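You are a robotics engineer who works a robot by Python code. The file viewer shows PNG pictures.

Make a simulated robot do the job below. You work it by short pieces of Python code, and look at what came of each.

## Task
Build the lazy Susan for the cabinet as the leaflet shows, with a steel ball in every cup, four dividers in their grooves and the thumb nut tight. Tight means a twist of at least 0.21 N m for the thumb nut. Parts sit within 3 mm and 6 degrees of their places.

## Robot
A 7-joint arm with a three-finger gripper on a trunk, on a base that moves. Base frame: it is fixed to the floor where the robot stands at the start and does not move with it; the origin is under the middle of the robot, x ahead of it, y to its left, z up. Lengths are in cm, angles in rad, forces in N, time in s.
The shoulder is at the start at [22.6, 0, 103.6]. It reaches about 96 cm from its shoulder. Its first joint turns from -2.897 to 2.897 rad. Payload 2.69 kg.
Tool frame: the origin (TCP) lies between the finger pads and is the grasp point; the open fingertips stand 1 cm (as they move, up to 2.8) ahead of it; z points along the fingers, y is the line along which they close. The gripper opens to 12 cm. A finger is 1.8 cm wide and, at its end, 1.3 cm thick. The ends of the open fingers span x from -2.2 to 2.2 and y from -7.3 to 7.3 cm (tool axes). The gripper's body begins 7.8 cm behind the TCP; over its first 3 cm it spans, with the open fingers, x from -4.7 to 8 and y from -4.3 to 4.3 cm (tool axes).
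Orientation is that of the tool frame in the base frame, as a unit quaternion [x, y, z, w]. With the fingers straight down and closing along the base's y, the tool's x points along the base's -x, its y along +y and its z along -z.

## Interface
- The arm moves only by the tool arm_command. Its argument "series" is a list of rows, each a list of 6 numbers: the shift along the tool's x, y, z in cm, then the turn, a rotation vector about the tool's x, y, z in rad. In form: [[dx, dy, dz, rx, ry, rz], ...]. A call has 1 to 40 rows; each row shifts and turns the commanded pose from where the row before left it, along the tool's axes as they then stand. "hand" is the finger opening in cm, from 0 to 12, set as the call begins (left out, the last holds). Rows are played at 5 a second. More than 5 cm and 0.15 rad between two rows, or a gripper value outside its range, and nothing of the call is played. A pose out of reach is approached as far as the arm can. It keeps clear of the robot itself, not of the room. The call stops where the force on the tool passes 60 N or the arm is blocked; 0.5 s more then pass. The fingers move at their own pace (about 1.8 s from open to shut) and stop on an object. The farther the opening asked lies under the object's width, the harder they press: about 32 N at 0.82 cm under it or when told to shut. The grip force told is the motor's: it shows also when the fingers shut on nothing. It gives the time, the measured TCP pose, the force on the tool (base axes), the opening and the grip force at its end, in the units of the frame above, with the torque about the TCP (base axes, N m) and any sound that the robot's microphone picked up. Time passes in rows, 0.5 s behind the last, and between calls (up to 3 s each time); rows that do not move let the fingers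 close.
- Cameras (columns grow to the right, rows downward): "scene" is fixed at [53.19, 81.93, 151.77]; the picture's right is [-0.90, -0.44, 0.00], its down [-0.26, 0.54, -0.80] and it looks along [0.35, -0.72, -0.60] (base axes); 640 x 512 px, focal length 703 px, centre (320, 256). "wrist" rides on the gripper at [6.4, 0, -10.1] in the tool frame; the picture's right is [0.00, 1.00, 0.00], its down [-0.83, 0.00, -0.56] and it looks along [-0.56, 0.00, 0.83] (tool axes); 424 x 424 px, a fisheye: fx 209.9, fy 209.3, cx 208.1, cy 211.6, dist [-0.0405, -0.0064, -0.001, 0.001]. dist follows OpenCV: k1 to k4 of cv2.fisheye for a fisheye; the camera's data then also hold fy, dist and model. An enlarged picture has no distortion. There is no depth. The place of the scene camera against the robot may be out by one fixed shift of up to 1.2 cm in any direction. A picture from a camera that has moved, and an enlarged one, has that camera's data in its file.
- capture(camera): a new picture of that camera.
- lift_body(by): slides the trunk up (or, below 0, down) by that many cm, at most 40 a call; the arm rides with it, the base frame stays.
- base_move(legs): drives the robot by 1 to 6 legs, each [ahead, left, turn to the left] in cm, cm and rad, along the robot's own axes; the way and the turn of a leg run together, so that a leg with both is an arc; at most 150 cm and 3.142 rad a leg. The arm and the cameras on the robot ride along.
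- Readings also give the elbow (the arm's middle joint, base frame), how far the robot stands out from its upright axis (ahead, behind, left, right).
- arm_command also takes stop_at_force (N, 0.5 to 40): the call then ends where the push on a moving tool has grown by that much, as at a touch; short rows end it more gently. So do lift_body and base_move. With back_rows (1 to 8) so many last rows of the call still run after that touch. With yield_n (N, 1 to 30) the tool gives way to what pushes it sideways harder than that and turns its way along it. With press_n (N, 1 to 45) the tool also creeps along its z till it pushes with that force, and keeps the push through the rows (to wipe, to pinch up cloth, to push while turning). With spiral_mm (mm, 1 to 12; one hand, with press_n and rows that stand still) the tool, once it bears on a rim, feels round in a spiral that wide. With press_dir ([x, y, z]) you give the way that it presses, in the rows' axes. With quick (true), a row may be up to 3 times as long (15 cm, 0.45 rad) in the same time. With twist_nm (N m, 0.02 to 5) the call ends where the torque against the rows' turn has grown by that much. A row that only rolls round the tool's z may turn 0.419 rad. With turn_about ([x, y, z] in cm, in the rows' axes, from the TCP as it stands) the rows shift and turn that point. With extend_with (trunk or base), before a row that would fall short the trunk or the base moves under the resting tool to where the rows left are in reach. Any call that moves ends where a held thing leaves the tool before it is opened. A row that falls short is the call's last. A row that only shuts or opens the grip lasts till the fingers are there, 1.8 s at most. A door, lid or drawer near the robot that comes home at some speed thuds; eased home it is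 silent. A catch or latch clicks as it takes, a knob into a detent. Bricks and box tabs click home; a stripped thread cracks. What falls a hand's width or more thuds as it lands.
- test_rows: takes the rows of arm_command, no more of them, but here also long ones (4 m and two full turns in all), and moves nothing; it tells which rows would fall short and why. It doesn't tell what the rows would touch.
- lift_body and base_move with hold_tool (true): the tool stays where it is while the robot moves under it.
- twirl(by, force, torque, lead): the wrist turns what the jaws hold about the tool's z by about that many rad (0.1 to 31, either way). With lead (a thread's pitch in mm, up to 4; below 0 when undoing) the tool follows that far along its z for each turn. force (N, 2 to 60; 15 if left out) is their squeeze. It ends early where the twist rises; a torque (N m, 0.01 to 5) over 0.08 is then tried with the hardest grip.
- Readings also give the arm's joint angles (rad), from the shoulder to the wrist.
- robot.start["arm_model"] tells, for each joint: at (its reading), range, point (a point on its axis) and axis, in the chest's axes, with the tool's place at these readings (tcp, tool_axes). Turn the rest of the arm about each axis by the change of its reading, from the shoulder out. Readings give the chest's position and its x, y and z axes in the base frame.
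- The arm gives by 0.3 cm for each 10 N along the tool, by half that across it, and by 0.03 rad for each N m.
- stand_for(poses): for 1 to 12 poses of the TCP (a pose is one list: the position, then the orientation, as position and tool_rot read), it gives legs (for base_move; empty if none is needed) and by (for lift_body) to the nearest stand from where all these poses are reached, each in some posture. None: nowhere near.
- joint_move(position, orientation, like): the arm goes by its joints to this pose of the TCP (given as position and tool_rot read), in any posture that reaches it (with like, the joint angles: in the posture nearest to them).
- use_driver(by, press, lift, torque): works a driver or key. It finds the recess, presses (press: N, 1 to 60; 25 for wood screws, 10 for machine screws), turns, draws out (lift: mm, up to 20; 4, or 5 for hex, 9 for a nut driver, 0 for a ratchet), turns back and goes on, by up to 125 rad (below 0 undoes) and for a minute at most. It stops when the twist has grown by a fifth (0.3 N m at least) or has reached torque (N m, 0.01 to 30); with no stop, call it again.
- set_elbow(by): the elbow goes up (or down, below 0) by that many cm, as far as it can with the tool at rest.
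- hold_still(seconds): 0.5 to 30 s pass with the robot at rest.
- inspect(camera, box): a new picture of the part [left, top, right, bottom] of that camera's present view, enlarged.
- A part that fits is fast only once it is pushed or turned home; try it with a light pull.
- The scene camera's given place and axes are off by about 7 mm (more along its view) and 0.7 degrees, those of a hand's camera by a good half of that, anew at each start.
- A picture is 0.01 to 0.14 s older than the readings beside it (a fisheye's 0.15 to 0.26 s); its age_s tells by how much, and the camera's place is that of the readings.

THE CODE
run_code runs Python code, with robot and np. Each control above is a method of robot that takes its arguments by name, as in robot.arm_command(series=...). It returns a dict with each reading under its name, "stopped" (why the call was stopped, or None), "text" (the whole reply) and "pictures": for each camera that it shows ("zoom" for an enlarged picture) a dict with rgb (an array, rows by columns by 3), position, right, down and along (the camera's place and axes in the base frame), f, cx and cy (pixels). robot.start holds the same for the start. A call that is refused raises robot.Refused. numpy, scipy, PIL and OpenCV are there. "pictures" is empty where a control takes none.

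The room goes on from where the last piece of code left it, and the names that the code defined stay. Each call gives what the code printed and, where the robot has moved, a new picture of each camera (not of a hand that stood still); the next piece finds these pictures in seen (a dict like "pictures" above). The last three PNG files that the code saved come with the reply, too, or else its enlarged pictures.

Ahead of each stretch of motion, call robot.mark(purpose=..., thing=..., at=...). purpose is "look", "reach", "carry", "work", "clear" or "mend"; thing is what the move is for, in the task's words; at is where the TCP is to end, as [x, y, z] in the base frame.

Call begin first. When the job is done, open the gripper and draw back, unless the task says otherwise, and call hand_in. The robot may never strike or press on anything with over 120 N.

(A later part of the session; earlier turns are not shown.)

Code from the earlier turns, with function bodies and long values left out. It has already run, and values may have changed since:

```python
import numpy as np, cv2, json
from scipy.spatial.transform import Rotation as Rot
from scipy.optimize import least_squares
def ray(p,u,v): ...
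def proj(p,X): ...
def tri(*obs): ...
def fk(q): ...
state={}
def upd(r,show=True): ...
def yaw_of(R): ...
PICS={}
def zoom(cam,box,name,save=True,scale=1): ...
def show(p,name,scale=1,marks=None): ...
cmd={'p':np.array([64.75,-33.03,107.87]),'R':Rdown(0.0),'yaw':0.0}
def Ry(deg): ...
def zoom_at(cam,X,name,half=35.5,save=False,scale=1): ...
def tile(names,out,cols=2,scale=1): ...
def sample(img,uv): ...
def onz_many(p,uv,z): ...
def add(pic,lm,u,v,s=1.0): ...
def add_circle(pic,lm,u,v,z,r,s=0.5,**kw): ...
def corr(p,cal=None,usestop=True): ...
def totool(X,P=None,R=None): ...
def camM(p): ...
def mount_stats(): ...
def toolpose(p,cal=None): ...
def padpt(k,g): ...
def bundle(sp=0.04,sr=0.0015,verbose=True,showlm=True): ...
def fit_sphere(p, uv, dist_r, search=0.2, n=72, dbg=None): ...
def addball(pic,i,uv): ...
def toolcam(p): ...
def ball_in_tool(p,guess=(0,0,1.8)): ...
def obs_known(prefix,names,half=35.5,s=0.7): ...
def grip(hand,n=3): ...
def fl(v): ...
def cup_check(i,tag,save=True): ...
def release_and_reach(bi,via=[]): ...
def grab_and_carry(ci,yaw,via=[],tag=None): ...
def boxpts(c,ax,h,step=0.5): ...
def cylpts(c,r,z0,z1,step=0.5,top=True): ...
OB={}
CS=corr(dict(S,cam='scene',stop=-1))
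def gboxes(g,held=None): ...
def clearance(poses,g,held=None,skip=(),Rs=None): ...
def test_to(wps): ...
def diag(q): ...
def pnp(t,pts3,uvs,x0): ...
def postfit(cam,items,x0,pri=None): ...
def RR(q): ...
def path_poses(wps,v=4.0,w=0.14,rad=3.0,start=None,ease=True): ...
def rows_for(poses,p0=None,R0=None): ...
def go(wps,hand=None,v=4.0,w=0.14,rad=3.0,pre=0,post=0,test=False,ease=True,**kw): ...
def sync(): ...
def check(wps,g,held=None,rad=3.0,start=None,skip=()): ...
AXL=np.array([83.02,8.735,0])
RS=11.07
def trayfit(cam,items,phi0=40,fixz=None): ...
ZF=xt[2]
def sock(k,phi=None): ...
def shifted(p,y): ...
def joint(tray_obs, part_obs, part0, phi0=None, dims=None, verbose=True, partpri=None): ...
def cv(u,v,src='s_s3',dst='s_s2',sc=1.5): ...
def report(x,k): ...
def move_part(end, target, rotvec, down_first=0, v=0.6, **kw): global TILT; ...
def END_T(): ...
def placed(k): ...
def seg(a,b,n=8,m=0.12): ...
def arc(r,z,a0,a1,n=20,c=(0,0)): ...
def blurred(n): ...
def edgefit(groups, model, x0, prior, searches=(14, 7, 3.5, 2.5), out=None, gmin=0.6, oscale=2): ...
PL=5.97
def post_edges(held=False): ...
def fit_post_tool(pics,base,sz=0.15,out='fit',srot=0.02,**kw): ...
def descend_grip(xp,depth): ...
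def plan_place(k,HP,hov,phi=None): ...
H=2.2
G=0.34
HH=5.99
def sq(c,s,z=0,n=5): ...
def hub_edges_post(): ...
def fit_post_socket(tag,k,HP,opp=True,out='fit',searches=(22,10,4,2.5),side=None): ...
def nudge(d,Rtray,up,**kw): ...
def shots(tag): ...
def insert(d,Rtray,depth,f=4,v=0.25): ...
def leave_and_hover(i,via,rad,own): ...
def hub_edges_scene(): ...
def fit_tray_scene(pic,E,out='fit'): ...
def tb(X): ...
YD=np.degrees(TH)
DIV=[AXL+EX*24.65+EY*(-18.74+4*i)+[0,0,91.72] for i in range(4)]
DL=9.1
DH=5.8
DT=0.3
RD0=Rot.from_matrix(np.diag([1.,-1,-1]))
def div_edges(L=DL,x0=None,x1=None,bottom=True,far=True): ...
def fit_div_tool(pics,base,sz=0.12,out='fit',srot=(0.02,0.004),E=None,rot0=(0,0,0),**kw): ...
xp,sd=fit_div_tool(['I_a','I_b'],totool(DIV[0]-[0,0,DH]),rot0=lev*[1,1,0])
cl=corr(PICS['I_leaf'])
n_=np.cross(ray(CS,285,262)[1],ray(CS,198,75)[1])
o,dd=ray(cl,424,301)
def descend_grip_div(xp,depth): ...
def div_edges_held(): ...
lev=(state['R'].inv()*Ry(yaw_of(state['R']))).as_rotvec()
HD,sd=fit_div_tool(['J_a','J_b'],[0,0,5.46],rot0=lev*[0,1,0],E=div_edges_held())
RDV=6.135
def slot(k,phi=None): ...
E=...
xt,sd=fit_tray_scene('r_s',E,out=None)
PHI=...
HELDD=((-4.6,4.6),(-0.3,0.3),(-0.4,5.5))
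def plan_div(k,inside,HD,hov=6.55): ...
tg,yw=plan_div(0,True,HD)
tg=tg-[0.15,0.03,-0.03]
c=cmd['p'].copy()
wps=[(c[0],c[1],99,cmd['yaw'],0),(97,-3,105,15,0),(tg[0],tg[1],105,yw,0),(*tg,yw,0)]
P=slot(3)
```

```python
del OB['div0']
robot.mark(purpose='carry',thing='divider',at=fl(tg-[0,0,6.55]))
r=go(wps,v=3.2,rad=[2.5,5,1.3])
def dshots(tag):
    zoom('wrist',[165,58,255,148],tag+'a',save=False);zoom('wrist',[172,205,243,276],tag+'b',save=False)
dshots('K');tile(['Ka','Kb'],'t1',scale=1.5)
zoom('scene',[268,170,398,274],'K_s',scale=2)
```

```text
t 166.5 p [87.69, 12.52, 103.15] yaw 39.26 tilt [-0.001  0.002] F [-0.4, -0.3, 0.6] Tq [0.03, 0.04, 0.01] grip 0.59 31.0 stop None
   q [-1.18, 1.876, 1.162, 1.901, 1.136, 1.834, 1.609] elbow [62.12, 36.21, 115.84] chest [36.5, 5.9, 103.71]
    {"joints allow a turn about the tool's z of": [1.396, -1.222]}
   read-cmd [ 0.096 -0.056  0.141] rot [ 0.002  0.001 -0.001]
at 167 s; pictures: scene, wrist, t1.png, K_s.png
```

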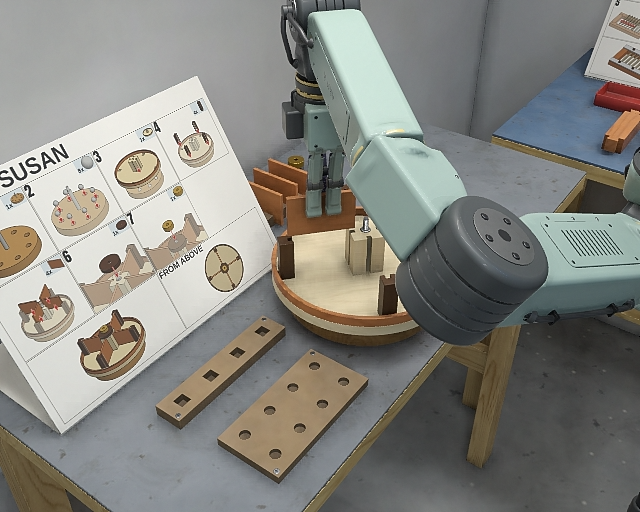

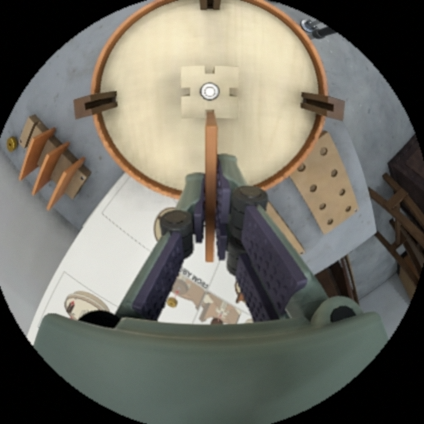

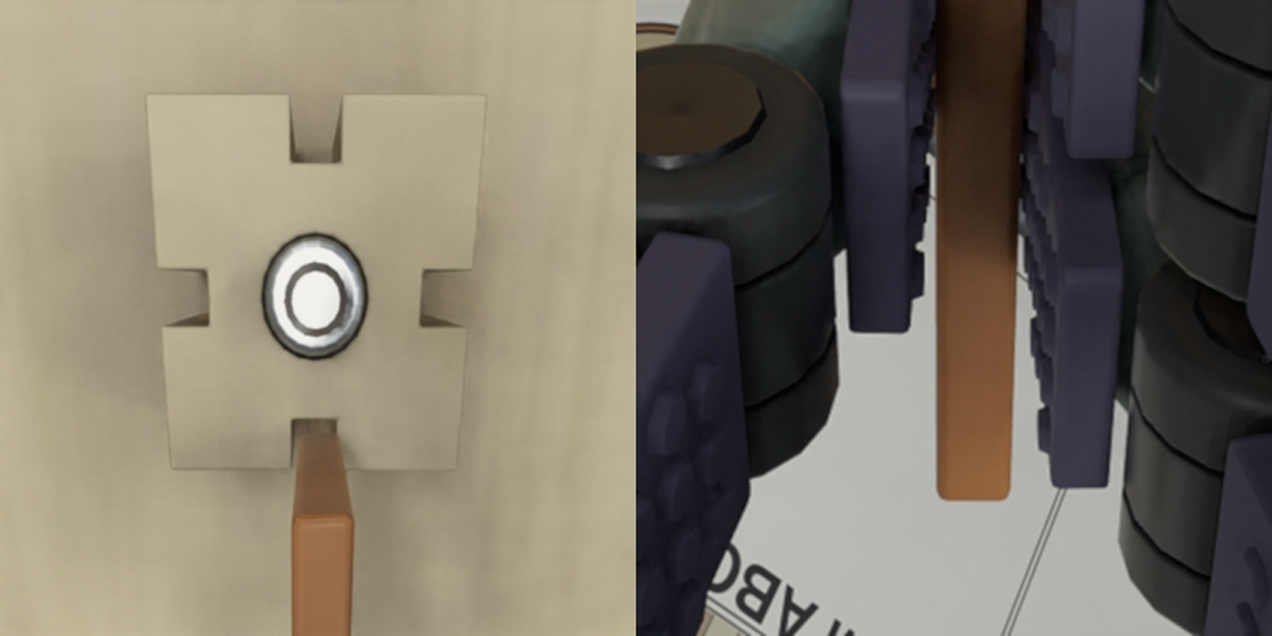

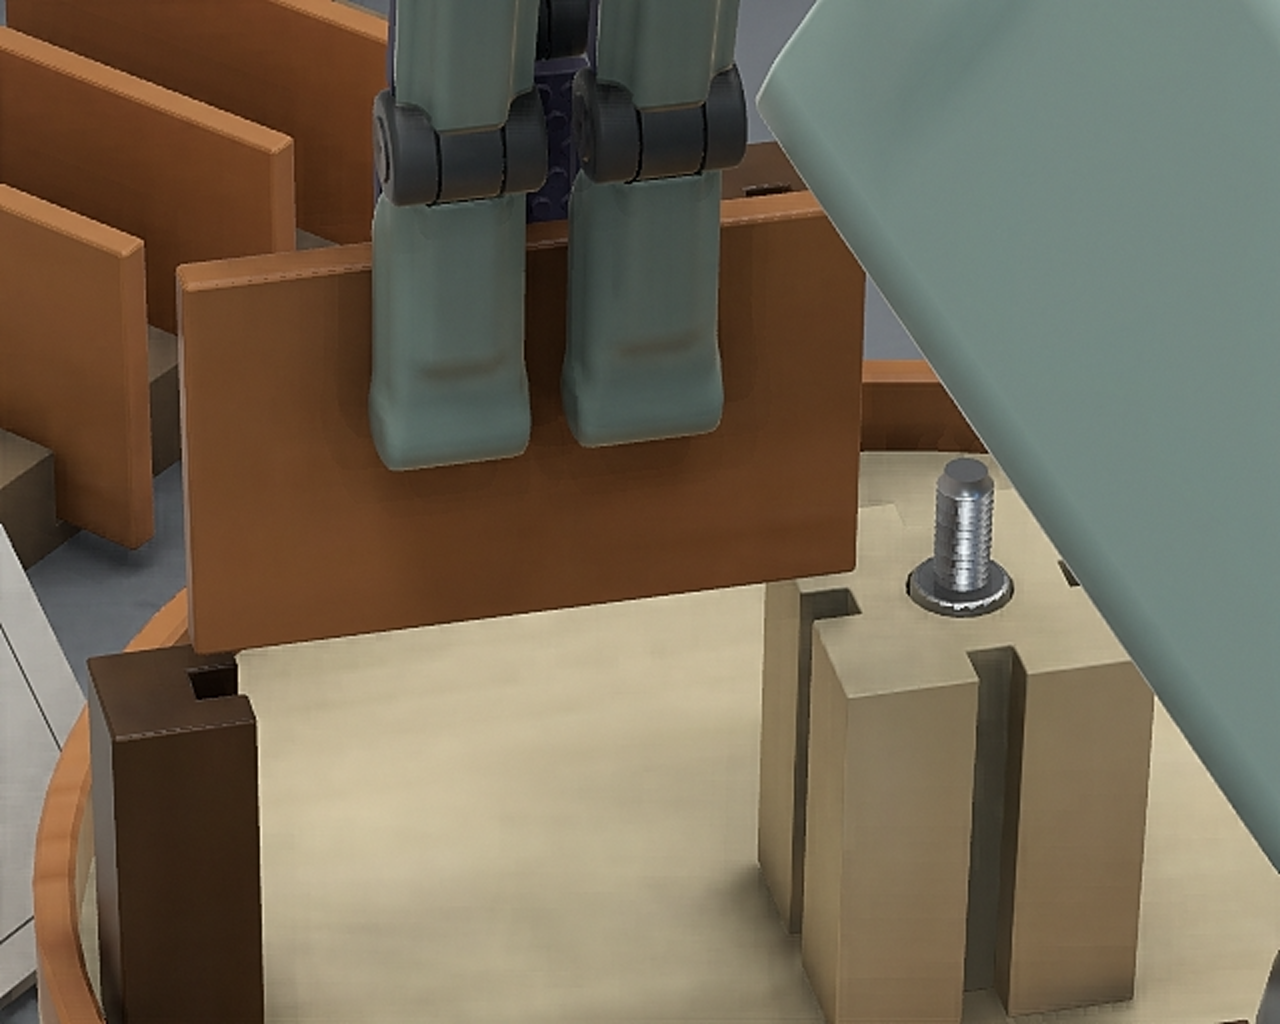

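```python
GB=1.52
def rot90(E,k):
    R=Rot.from_euler('z',90*k,degrees=True);return np.hstack([R.apply(E[:,:3]),R.apply(E[:,3:])])
def hub_top(skip_front=True):
    side=np.vstack([seg((H,-H,HH),(H,-G,HH),6),seg((H,G,HH),(H,H,HH),6)])
    gro=np.vstack([seg((GB,-G,HH),(H,-G,HH),4,.2),seg((GB,G,HH),(H,G,HH),4,.2),seg((GB,-G,HH),(GB,G,HH),4,.2)])
    return np.vstack([rot90(side,k) for k in range(4)]+[rot90(gro,k) for k in (1,2,3)]+[gro[8:]])
def post_top(k,sides='all'):
    a=0.985;z=PL
    e=[seg((RS+a,-a,z),(RS+a,a,z),6),seg((RS-a,-a,z),(RS+a,-a,z),8),seg((RS-a,a,z),(RS+a,a,z),8)]
    return rot90(np.vstack(e),k)
def div_edges_held():
    a=DL/2
    return np.vstack([seg((a,-DT,DH),(2.3,-DT,DH),8,0.08),seg((a,DT,DH),(2.3,DT,DH),8,0.08),seg((-a,-DT,DH),(-2.6,-DT,DH),8,0.08),seg((-a,DT,DH),(-2.6,DT,DH),8,0.08),
        seg((a,-DT,0),(a,-DT,DH),10),seg((a,DT,0),(a,DT,DH),10),seg((a-.01,-DT,0),(a-.01,DT,0),5,.25),seg((-a+.012,-DT,DH-.012),(-a+.012,DT,DH-.012),5,.25)])
DT=0.292
def dshots(tag,k,inside):
    zoom('wrist',[165,58,255,148],tag+'a',save=False);zoom('wrist',[172,205,243,276],tag+'b',save=False)
    zoom_at('wrist',sock(k+1)+[0,0,5],tag+'c');zoom_at('wrist',sock(k+3)+[0,0,5],tag+'d')
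def fit_div_slot(tag,k,inside,HD,groups=None,out='fit',searches=(14,7,3.5,2.5)):
    Rs=Rot.from_euler('z',PHI+90*k,degrees=True);Rt=state['R'].inv()*Rs
    ref=np.array([RDV,0,HH]);t0=totool(AXL+[0,0,ZF]+Rs.apply(ref))
    pics=[tag+c for c in 'abcd']
    def model(x):
        R=Rot.from_rotvec(x[3:6])*Rt
        return {n:toolcam(PICS[n]) for n in pics},{'tray':(R,x[:3]-R.apply(ref)),'p':(Rot.from_rotvec(x[9:12])*RD0,x[6:9])}
    x0=np.r_[t0,0,0,0,HD]
    pri=lambda x:np.r_[(x[:3]-t0)/0.3,x[3:5]/0.004,x[5]/0.03,(x[6:9]-HD[:3])/[0.1,0.1,0.04],(x[9:12]-HD[3:])/[0.02,0.003,0.02]]
    gr=groups or [(tag+'a','tray',hub_top()),(tag+'c','tray',post_top(1)),(tag+'d','tray',post_top(3))]
    x,sd=edgefit(gr,model,x0,pri,searches=searches[:3])
    x,sd=edgefit(gr+[(tag+'a','p',div_edges_held()),(tag+'b','p',div_edges_held())],model,x,pri,searches=(5,3,2.5),out=out,oscale=1.5)
    _,fr=model(x);R,t=fr['tray'];Rq,tq=fr['p']
    ends=np.array([R.inv().apply(tq+Rq.apply([s_*DL/2,0,0])-t) for s_ in (1,-1)]);ends=ends[np.argsort(ends[:,0])]
    d=ends.mean(0)-ref;ang=(ends[1,1]-ends[0,1])/DL
    print('inner end',ends[0],'outer end',ends[1],'centre off',d,'yaw off %.4f'%ang,'lean',R.inv().apply(Rq.apply([0,0,1.])),'\n sd',sd[:6],'tray rot',x[3:6],'held',x[6:])
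    return x,d,ang,R
dshots('K',0,True)
XD,d,ang,Rtray=fit_div_slot('K',0,True,HD)
```

```text
edges 132 of 132 median res 1.00
edges 186 of 256 median res 0.70
inner end [1.59  0.053 7.005] outer end [10.69   0.042  6.962] centre off [0.005 0.048 0.993] yaw off -0.0012 lean [ 0.005 -0.001  1.   ] 
 sd [0.005 0.009 0.045 0.003 0.004 0.001] tray rot [ 0.    -0.001  0.   ] held [-0.006 -0.025  5.354  0.001  0.005 -0.002]
at 167 s; pictures: fit.png
```

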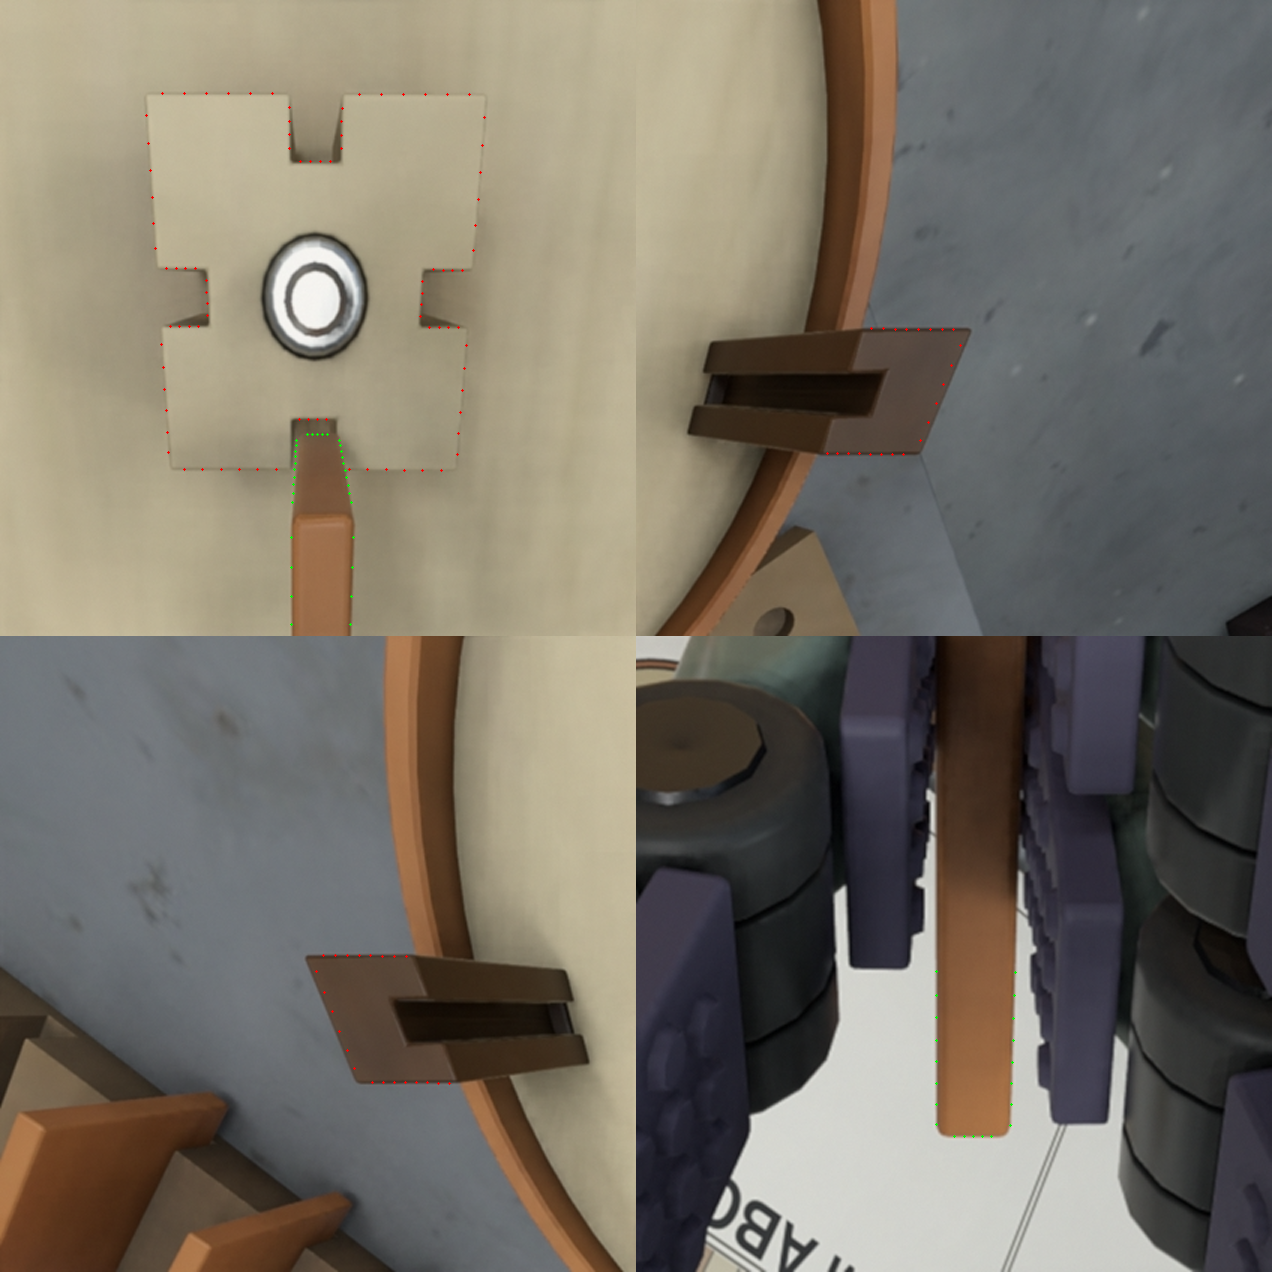

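```python
for H in (2.17,2.185):
    XD,d,ang,Rtray=fit_div_slot('K',0,True,HD,out=None)
H=2.18
d=np.array([0.035,0.045,0.73])
nudge(d,Rtray,0.18)
dshots('L',0,True);XD,d,ang,Rtray=fit_div_slot('L',0,True,HD,out=None)
show(PICS['La'],'t1',2)
zoom('scene',[275,210,375,260],'L_s',scale=2)
```

```text
edges 132 of 132 median res 0.32
edges 186 of 256 median res 0.30
inner end [1.594 0.052 6.87 ] outer end [10.694  0.04   6.831] centre off [0.009 0.046 0.861] yaw off -0.0013 lean [ 0.004 -0.001  1.   ] 
 sd [0.004 0.008 0.03  0.002 0.004 0.001] tray rot [-0. -0.  0.] held [-0.006 -0.025  5.354  0.001  0.005 -0.002]
edges 132 of 132 median res 0.66
edges 186 of 256 median res 0.56
inner end [1.591 0.054 6.888] outer end [10.691  0.042  6.846] centre off [0.006 0.048 0.877] yaw off -0.0012 lean [ 0.005 -0.001  1.   ] 
 sd [0.005 0.009 0.032 0.002 0.004 0.001] tray rot [-0. -0.  0.] held [-0.006 -0.025  5.354  0.001  0.005 -0.002]
t 167.6 p [87.74, 12.46, 102.6] yaw 39.26 tilt [0.004 0.001] F [0.5, 0.1, 0.0] Tq [0.0, 0.04, 0.0] grip 0.59 30.9 stop None
   q [-1.182, 1.868, 1.169, 1.911, 1.145, 1.826, 1.607] elbow [62.54, 36.01, 115.43] chest [36.5, 5.9, 103.71]
    {"joints allow a turn about the tool's z of": [1.396, -1.222]}
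   read-cmd [ 0.145 -0.059  0.141] rot [ 0.001 -0.004 -0.001]
edges 132 of 132 median res 0.56
edges 186 of 256 median res 0.42
inner end [1.635 0.024 6.274] outer end [10.735  0.011  6.26 ] centre off [0.05  0.018 0.277] yaw off -0.0015 lean [0.002 0.004 1.   ] 
 sd [0.004 0.008 0.031 0.002 0.004 0.001] tray rot [ 0.002 -0.001 -0.   ] held [-0.037 -0.045  5.379  0.005  0.005 -0.002]
at 168 s; pictures: scene, wrist, t1.png, L_s.png
```

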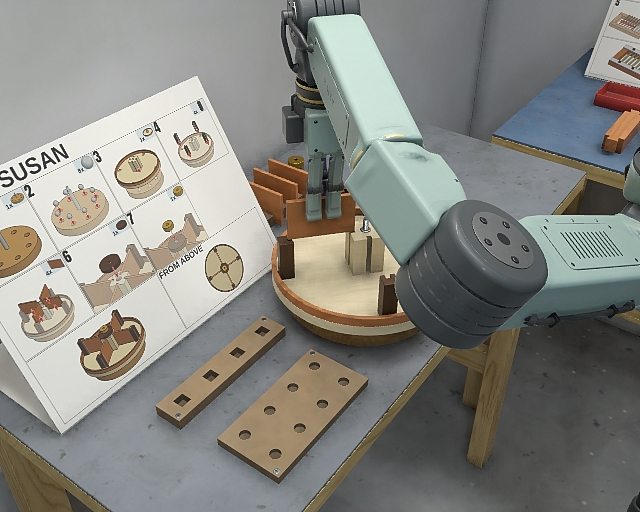

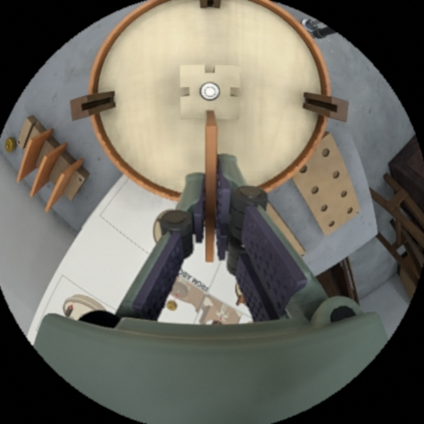

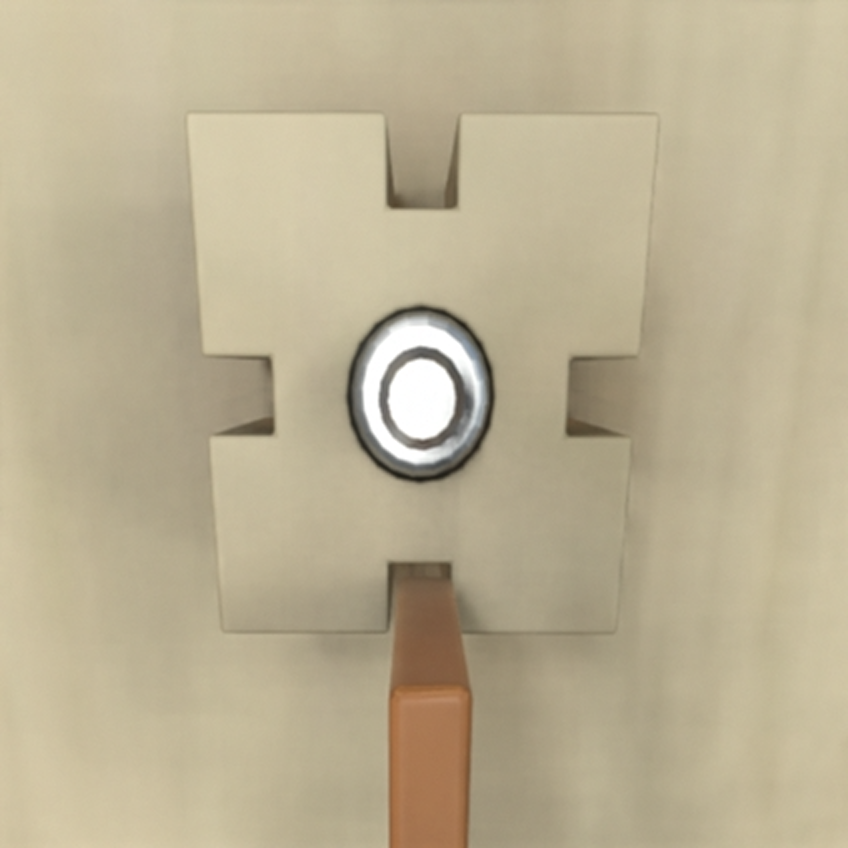

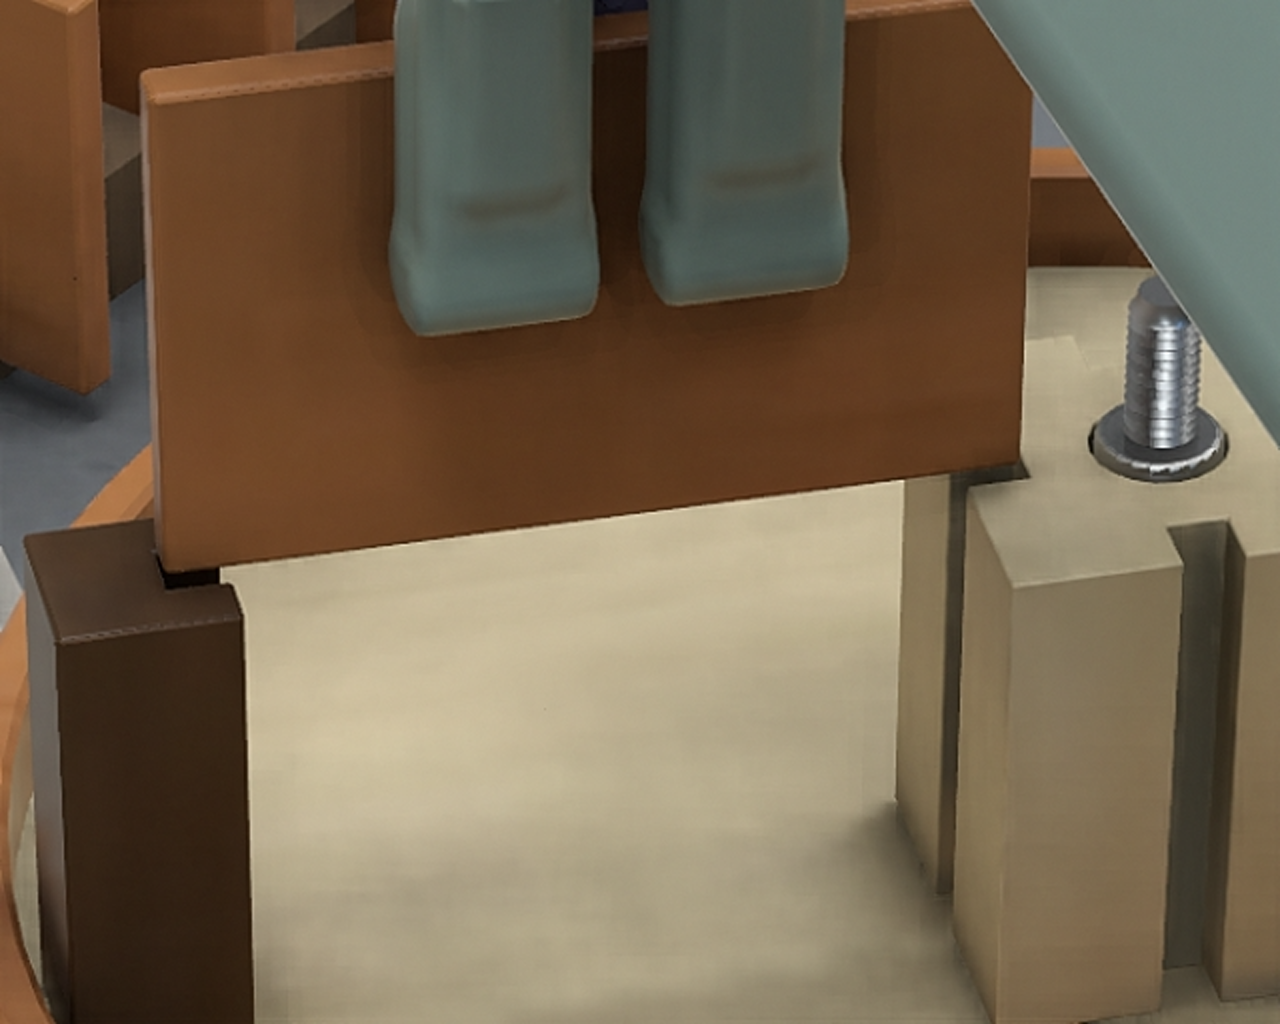

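```python
H=2.17
def slide(d,Rtray,depth=6.0,f=4,extra=0.25):
    sh=cmd['R'].apply(Rtray.apply([-d[0],-d[1],0]));p=cmd['p']+sh;p[2]=cmd['p'][2];z0=state['p'][2]
    tot=d[2]+depth+extra
    zs=[0.02,0.17,0.35,0.55,0.85,1.3]+list(np.linspace(1.3,tot-0.7,10)[1:])+[tot-0.4,tot-0.2,tot]
    poses=[np.r_[p[0],p[1],p[2]-z,cmd['yaw'],0] for z in zs]
    rows,pe,Re=rows_for(poses)
    r=upd(robot.arm_command(series=rows,stop_at_force=f))
    sank=z0-state['p'][2]
    cmd.update(p=pe if r['stopped'] is None else np.r_[p[:2],p[2]-sank],R=Re)
    print('sank',sank,'needed',d[2]+depth);return r
robot.mark(purpose='work',thing='divider',at=fl(cmd['p']-[0,0,6.2]))
r=slide(np.array([0.06,0.015,0.2]),Rtray)
zoom('scene',[268,190,398,294],'M_s',scale=1.5)
```

```text
t 171.9 p [87.73, 12.49, 96.54] yaw 39.26 tilt [0.004 0.001] F [-0.2, 0.6, -0.8] Tq [0.01, -0.02, 0.03] grip 0.59 30.9 stop stopped in row 18: the force on the tool changed by as much as was asked; the commanded pose now lies on the row's line, as far along as the tool got
   q [-1.201, 1.798, 1.271, 2.005, 1.236, 1.737, 1.587] elbow [62.22, 37.38, 112.97] chest [36.54, 6.21, 103.68]
    {"joints allow a turn about the tool's z of": [1.396, -1.92], 'stopped in row 18': "the force on the tool changed by as much as was asked; the commanded pose now lies on the row's line, as far along as the tool got"}
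sank 6.059999999999988 needed 6.2
at 172 s; pictures: scene, wrist, M_s.png
```

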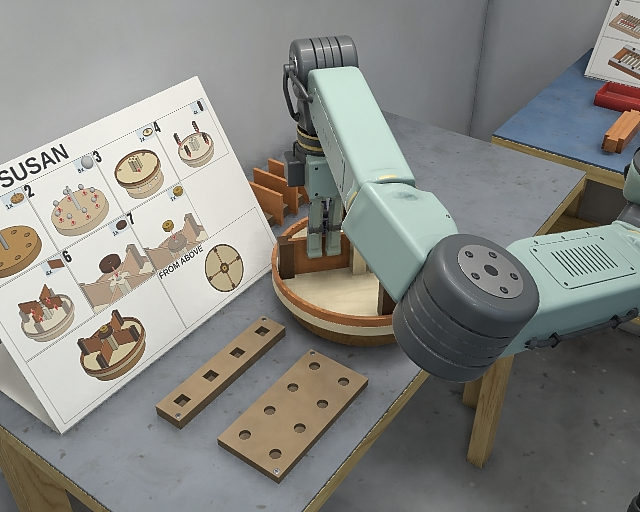

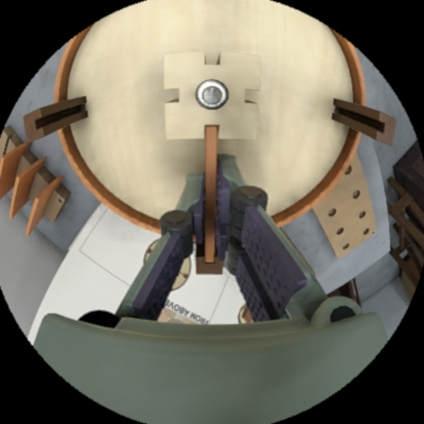

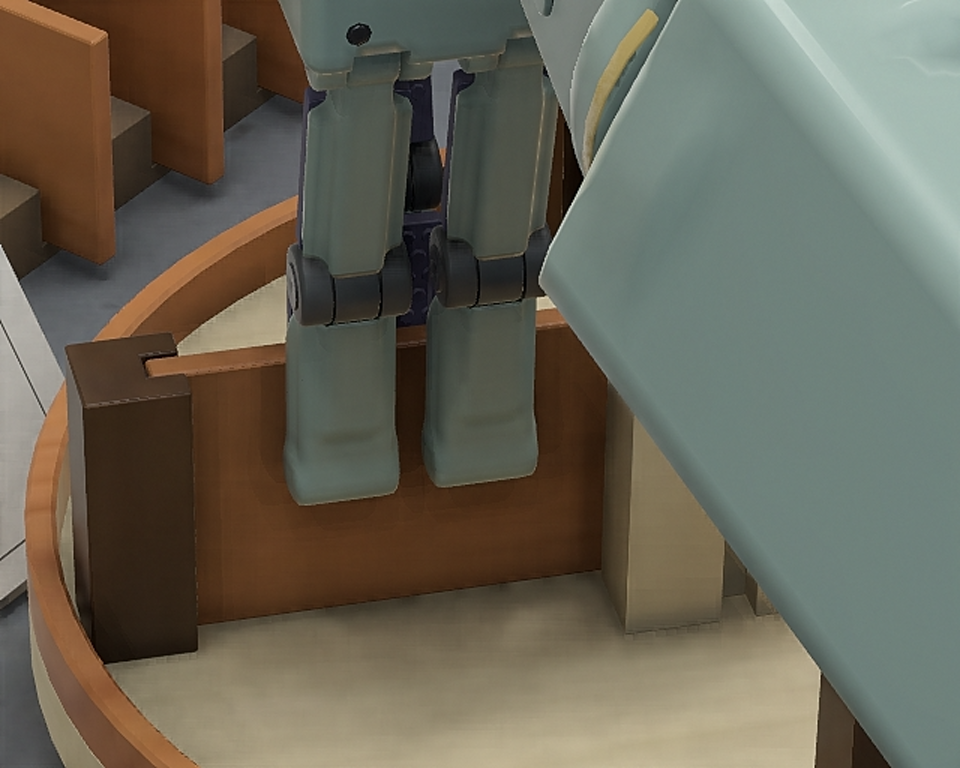

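```python
def set_div(k): OB['dv%d'%k]=boxpts(slot(k)+[0,0,2.9],Rot.from_euler('z',PHI+90*k,degrees=True).as_matrix().T,np.array([4.55,0.3,2.9]))
set_div(0)
def leave_to_div(i,yw,via,rad,own,minc=1.2):
    c=cmd['p'].copy();P=DIV[i]-[0.12,-0.02,0]
    wps=[(c[0],c[1],102.5,cmd['yaw'],0)]+via+[(P[0],P[1],99,yw,0),(P[0],P[1],95.3,yw,0)]
    k=check(wps,2.0,rad=rad);go(wps,rad=rad,test=True);assert min([9]+[v[0] for n,v in k.items() if n not in own])>=minc
    robot.mark(purpose='clear',thing='divider',at=fl([c[0],c[1],102.5]));grip(2.0,2)
    robot.mark(purpose='reach',thing='divider',at=fl([P[0],P[1],91.4]))
    go(wps,v=3.5,rad=rad)
    zoom('wrist',[172,95,243,166],'I_a',save=False);zoom('wrist',[172,165,243,236],'I_b',save=False)
    lev=(state['R'].inv()*Ry(yaw_of(state['R']))).as_rotvec()
    xp,sd=fit_div_tool(['I_a','I_b'],totool(DIV[i]-[0,0,DH]),rot0=lev*[1,1,0]);print(xp,sd,totool(DIV[i]-[0,0,DH]));return xp
def grab_div(xp):
    assert np.abs(xp[:2]).max()<0.45
    y_top=xp[1]+4.5*xp[3]
    m=cmd['p']+cmd['R'].apply([xp[0]*0.8,y_top,0]);y=cmd['yaw']-np.degrees(xp[5])*0.7
    go([(m[0],m[1],m[2]-1.2,y,0),(m[0],m[1],m[2]-(xp[2]-5.45),y,0)],v=1.8,rad=1)
    grip(0.0,3)
    zoom('wrist',[172,95,243,166],'J_a',save=False);zoom('wrist',[172,205,243,276],'J_b',save=False)
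    lev=(state['R'].inv()*Ry(yaw_of(state['R']))).as_rotvec()
    HD,sd=fit_div_tool(['J_a','J_b'],[0,0,5.43],rot0=lev*[0,1,0],E=div_edges_held());print(HD,sd,lev);return HD
xp=leave_to_div(1,YD,[(96,-1,102.5,15,0)],[1.6,5,2],('dv0',))
HD=grab_div(xp)
```

```text
clear {'axle': (3.0, [87.6, 12.5, 97.4, 39.3, 0.0]), 'div1': (1.3, [104.9, -9.7, 95.3, -9.2, 0.0]), 'div2': (1.7, [104.9, -9.7, 95.3, -9.2, 0.0]), 'hub': (1.5, [87.6, 12.5, 99.4, 39.3, 0.0]), 'set3': (3.2, [95.2, 0.5, 102.3, 17.4, 0.0]), 'set0': (2.0, [87.6, 12.5, 99.4, 39.3, 0.0]), 'dv0': (0.7, [87.6, 12.5, 99.4, 39.3, 0.0])}
12 rows every row is in reach
t 172.7 p [87.66, 12.4, 96.67] yaw 39.26 tilt [0.002 0.001] F [-0.3, 0.3, 0.6] Tq [-0.02, 0.0, 0.0] grip 2.0 0.1 stop None
   q [-1.199, 1.799, 1.269, 2.004, 1.234, 1.738, 1.587] elbow [62.48, 37.06, 112.92] chest [36.55, 6.21, 103.68]
    {'mean force': [-0.24, -0.47, -0.13], "joints allow a turn about the tool's z of": [1.396, -1.92]}
t 175.8 p [104.93, -9.69, 95.43] yaw -9.29 tilt [0. 0.] F [-0.2, -0.2, -0.1] Tq [-0.02, -0.02, 0.0] grip 2.0 0.1 stop None
   q [-0.384, 1.784, 1.443, 1.26, 1.403, 1.754, 2.396] elbow [80.54, 16.08, 111.78] chest [36.54, 6.21, 103.68]
    {"joints allow a turn about the tool's z of": [0.524, -5.411]}
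   read-cmd [0.038 0.027 0.13 ] rot [ 0.     0.    -0.002]
edges 79 of 158 median res 0.27
[-0.015 -0.077  9.373  0.004  0.001 -0.001] [0.013 0.018 0.023 0.003 0.002 0.001] [-0.089 -0.033  9.51 ]
t 177.2 p [105.15, -9.87, 91.61] yaw -9.29 tilt [0. 0.] F [0.2, -0.2, -0.6] Tq [0.01, -0.02, 0.03] grip 2.0 0.0 stop None
   q [-0.394, 1.735, 1.478, 1.295, 1.436, 1.703, 2.384] elbow [80.63, 16.46, 110.22] chest [36.54, 6.21, 103.68]
    {"joints allow a turn about the tool's z of": [0.524, -5.585]}
   read-cmd [ 0.255 -0.09   0.233] rot [ 0.     0.    -0.003]
t 178.5 p [105.14, -9.88, 91.61] yaw -9.29 tilt [0. 0.] F [0.3, 0.9, -0.2] Tq [0.03, 0.0, 0.02] grip 0.61 31.3 stop None
   q [-0.394, 1.735, 1.478, 1.295, 1.438, 1.703, 2.384] elbow [80.63, 16.46, 110.22] chest [36.55, 6.21, 103.68]
    {'mean force': [0.04, -0.01, -0.25], "joints allow a turn about the tool's z of": [0.524, -5.585]}
edges 58 of 124 median res 0.54
[ 0.11  -0.049  5.332  0.01   0.001 -0.004] [0.025 0.015 0.026 0.003 0.004 0.001] [0. 0. 0.]
at 179 s; pictures: scene, wrist, fit.png
```

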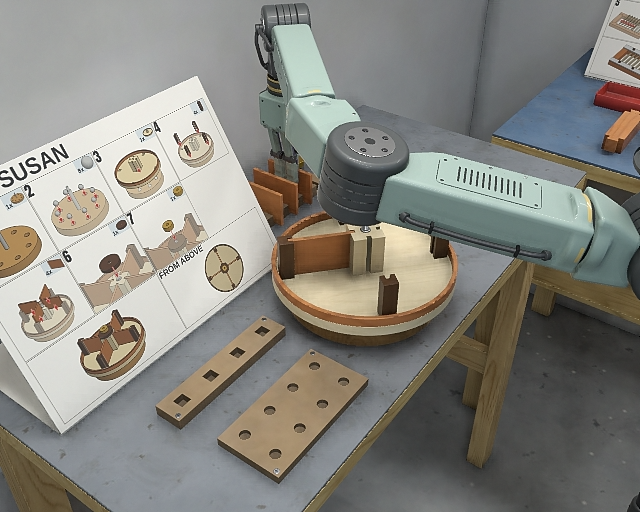

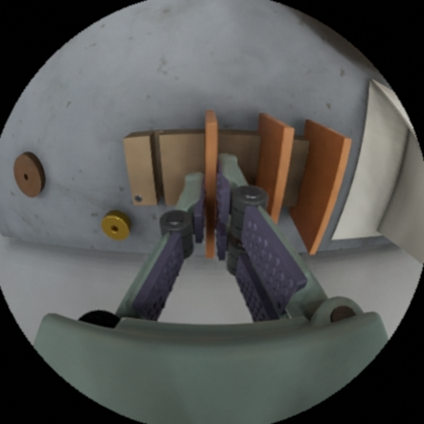

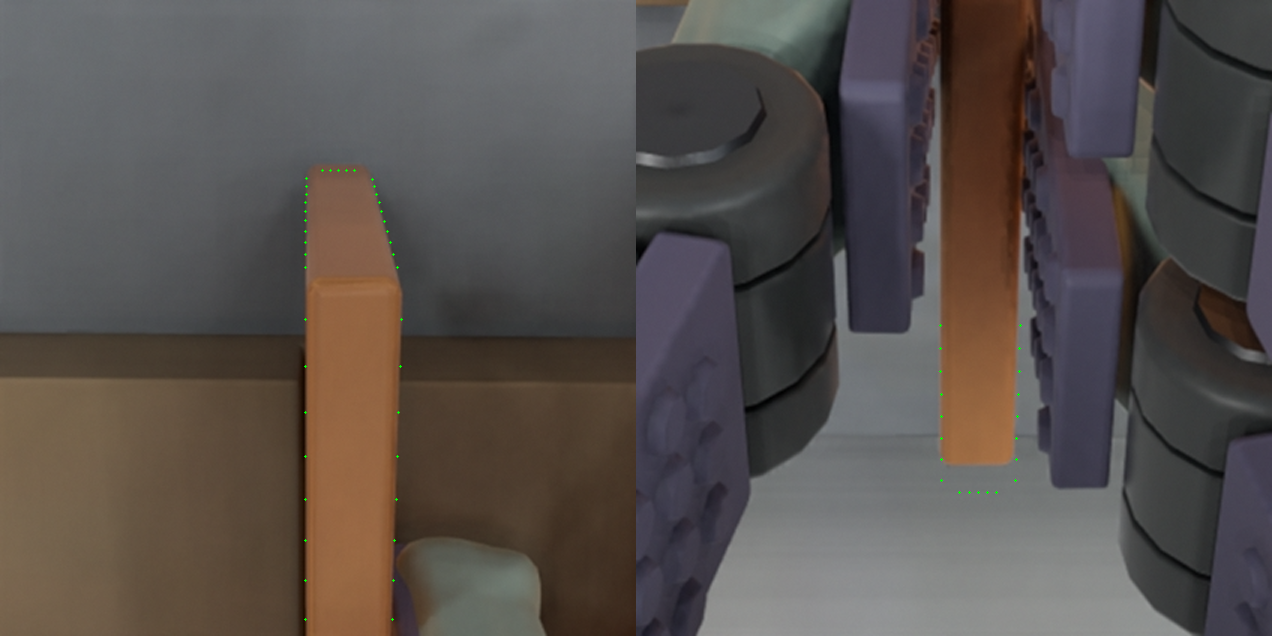

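```python
def held_div():
    lev=(state['R'].inv()*Ry(yaw_of(state['R']))).as_rotvec()
    # start from the near bottom edge and the far top edge, found along the middle line
    def last_orange(n,top):
        im=PICS[n]['rgb'].astype(int);t=toolcam(PICS[n]);u=int(proj(t,[4.5,0,5.4] if top else [-4.5,0,-0.4])[0][0])
        col=im[:,u-6:u+7].mean(1);m=np.where(col[:,0]-col[:,2]>22)[0];return t,(u,m.min()+0.0 if top else m.max()+1.0)
    ta,a=last_orange('J_a',True);tb_,b=last_orange('J_b',False)
    f=lambda y:[proj(ta,[y[0]+DL/2-.01-0*lev[1],0,y[1]-DL/2*lev[1]])[0][1]-a[1],proj(tb_,[y[0]-DL/2+.012-DH*lev[1],0,y[1]-DH+.012+DL/2*lev[1]])[0][1]-b[1]]
    y=least_squares(f,[0,5.45]).x;print(a,b,y)
    HD,sd=fit_div_tool(['J_a','J_b'],[y[0],0,y[1]],rot0=lev*[0,1,0],E=div_edges_held(),searches=(8,4,2.5));print(HD,sd,lev);return HD
HD=held_div()
zoom('wrist',[80,190,151,261],'N_nut',scale=2)
zoom('scene',[265,175,465,335],'r_s',save=False)
E=np.vstack([hub_edges_scene()[:10],seg((RS-1,1,0.3),(RS-1,1,PL),10),seg((1,RS-1,0.5),(1,RS-1,PL),10),seg((-1,RS+1,1.5),(-1,RS+1,PL),10)])
xt,sd=fit_tray_scene('r_s',E,out=None);print(xt,sd)
```

```text
(230, np.float64(110.0)) (225, np.float64(311.0)) [0.129 5.584]
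edges 62 of 124 median res 0.53
[ 0.125 -0.07   5.611  0.013  0.002 -0.002] [0.011 0.014 0.016 0.003 0.004 0.001] [0. 0. 0.]
edges 39 of 40 median res 0.68
[83.038  8.749 91.034 39.4  ] [0.025 0.037 0.04  0.154]
at 179 s; pictures: fit.png, N_nut.png
```

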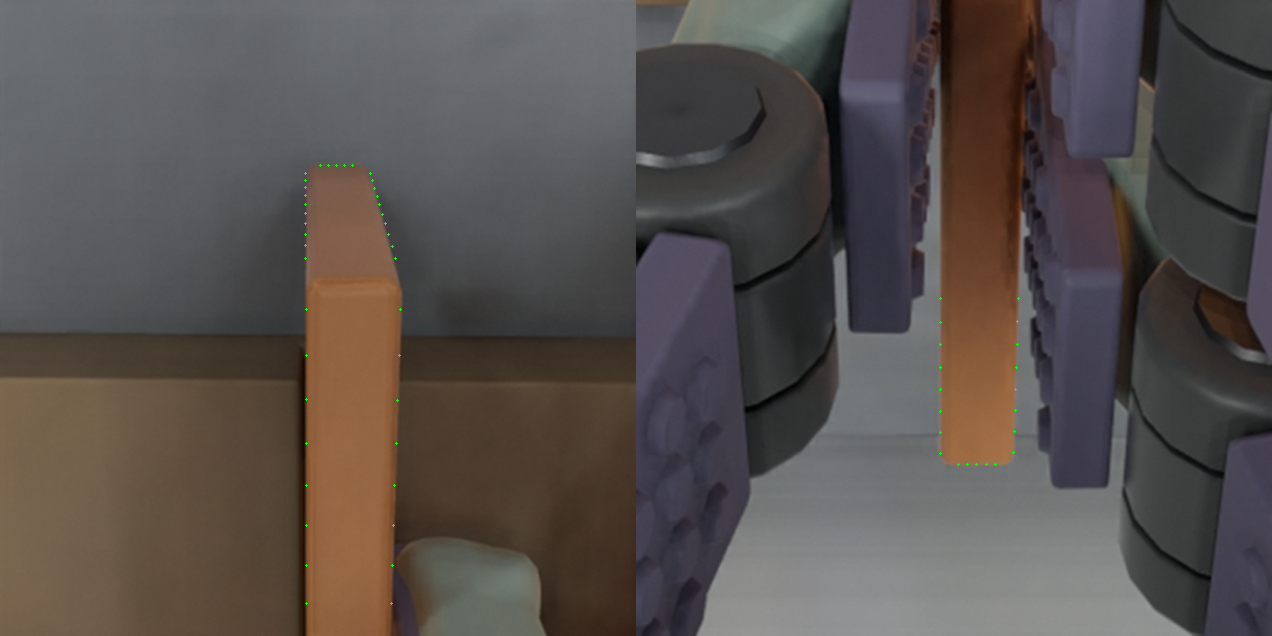

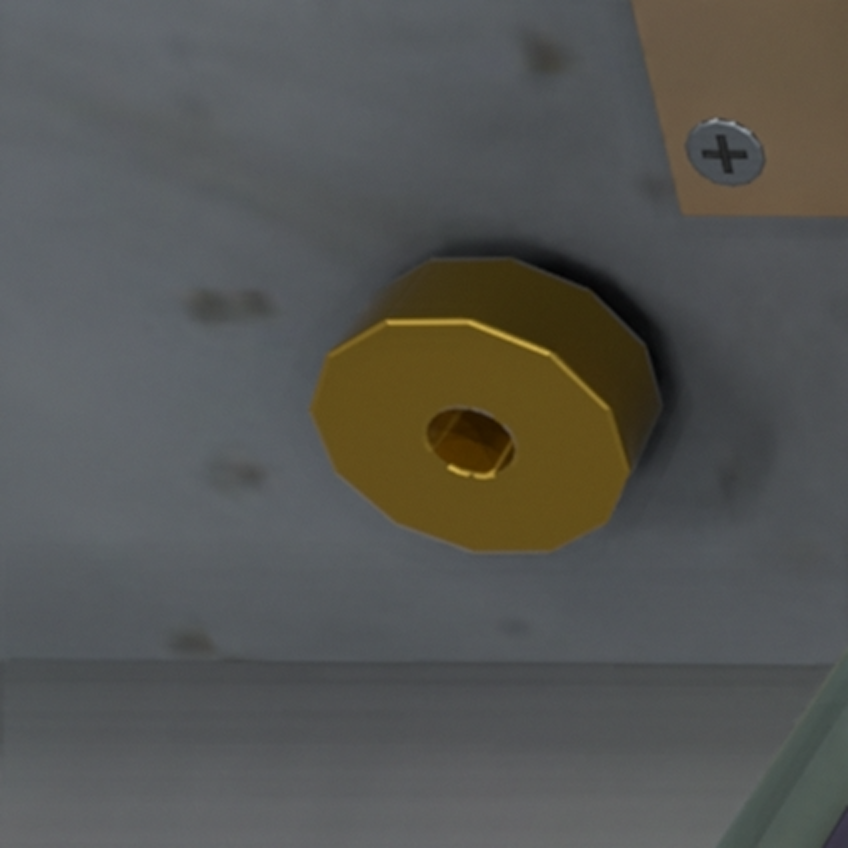

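```python
def carry_div(i,k,HD,via,rad,off=(0.13,-0.04,0.08)):
    OB.pop('div%d'%i,None)
    h=HD.copy();h[1]=-0.03
    tg,yw=plan_div(k,True,h,hov=6.5);tg=tg-np.array(off);c=cmd['p'].copy()
    yw+=360*round((cmd['yaw']-yw)/360)
    wps=[(c[0],c[1],99.5,cmd['yaw'],0)]+via+[(tg[0],tg[1],105.2,yw,0),(*tg,yw,0)]
    kk=check(wps,0.6,held=HELDD,rad=rad);go(wps,rad=rad,test=True);print(tg,yw)
    assert min([9]+[v[0] for n,v in kk.items() if n not in('axle','hub','set%d'%k) and not n.startswith('dv')])>=1.2
    robot.mark(purpose='carry',thing='divider',at=fl(tg-[0,0,6.5]))
    return go(wps,v=3.2,rad=rad)
r=carry_div(1,3,HD,[(98,-5,105.2,-25,0)],[2.5,4,1.3])
def hub_top(skip=()):
    side=np.vstack([seg((H,-H,HH),(H,-G,HH),6),seg((H,G,HH),(H,H,HH),6)])
    gro=np.vstack([seg((GB,-G,HH),(H,-G,HH),4,.2),seg((GB,G,HH),(H,G,HH),4,.2),seg((GB,-G,HH),(GB,G,HH),4,.2)])
    return np.vstack([rot90(side,k) for k in range(4)]+[rot90(gro,k) for k in (1,2,3) if k not in skip]+[gro[8:]])
def slot_groups(tag,skip): return [(tag+'a','tray',hub_top(skip)),(tag+'c','tray',post_top(1)),(tag+'d','tray',post_top(3))]
HD[3]=0.005;HD[1]=-0.04
dshots('O',3,True);XD,d,ang,Rtray=fit_div_slot('O',3,True,HD,groups=slot_groups('O',(1,)))
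```

```text
clear {'axle': (0.8, [86.9, 4.0, 104.1, -50.7, 0.0]), 'div2': (2.1, [104.9, -9.8, 94.3, -9.1, 0.0]), 'hub': (0.7, [86.9, 4.0, 103.1, -50.7, 0.0]), 'set3': (0.5, [86.9, 4.0, 103.1, -50.7, 0.0]), 'dv0': (2.0, [86.9, 4.0, 103.1, -50.7, 0.0])}
11 rows every row is in reach
[ 86.89    3.96  103.065] -50.68222203207034
t 181.6 p [87.18, 3.92, 103.36] yaw -50.67 tilt [-0.001  0.003] F [0.1, -0.3, -0.3] Tq [0.02, 0.03, 0.0] grip 0.61 31.2 stop None
   q [-0.962, 1.82, 1.11, 1.936, 1.155, 1.892, 2.927] elbow [68.82, 32.65, 114.17] chest [36.53, 6.04, 103.81]
    {"joints allow a turn about the tool's z of": [0.0, -6.109]}
   read-cmd [ 0.29  -0.04   0.295] rot [0.003 0.001 0.   ]
edges 119 of 120 median res 0.41
edges 170 of 244 median res 0.36
inner end [1.493 0.046 6.743] outer end [10.593  0.023  6.696] centre off [-0.092  0.034  0.73 ] yaw off -0.0025 lean [0.005 0.012 1.   ] 
 sd [0.005 0.008 0.031 0.002 0.004 0.001] tray rot [ 0.002  0.    -0.003] held [ 0.114 -0.083  5.614  0.014  0.003 -0.002]
at 182 s; pictures: scene, wrist, fit.png
```

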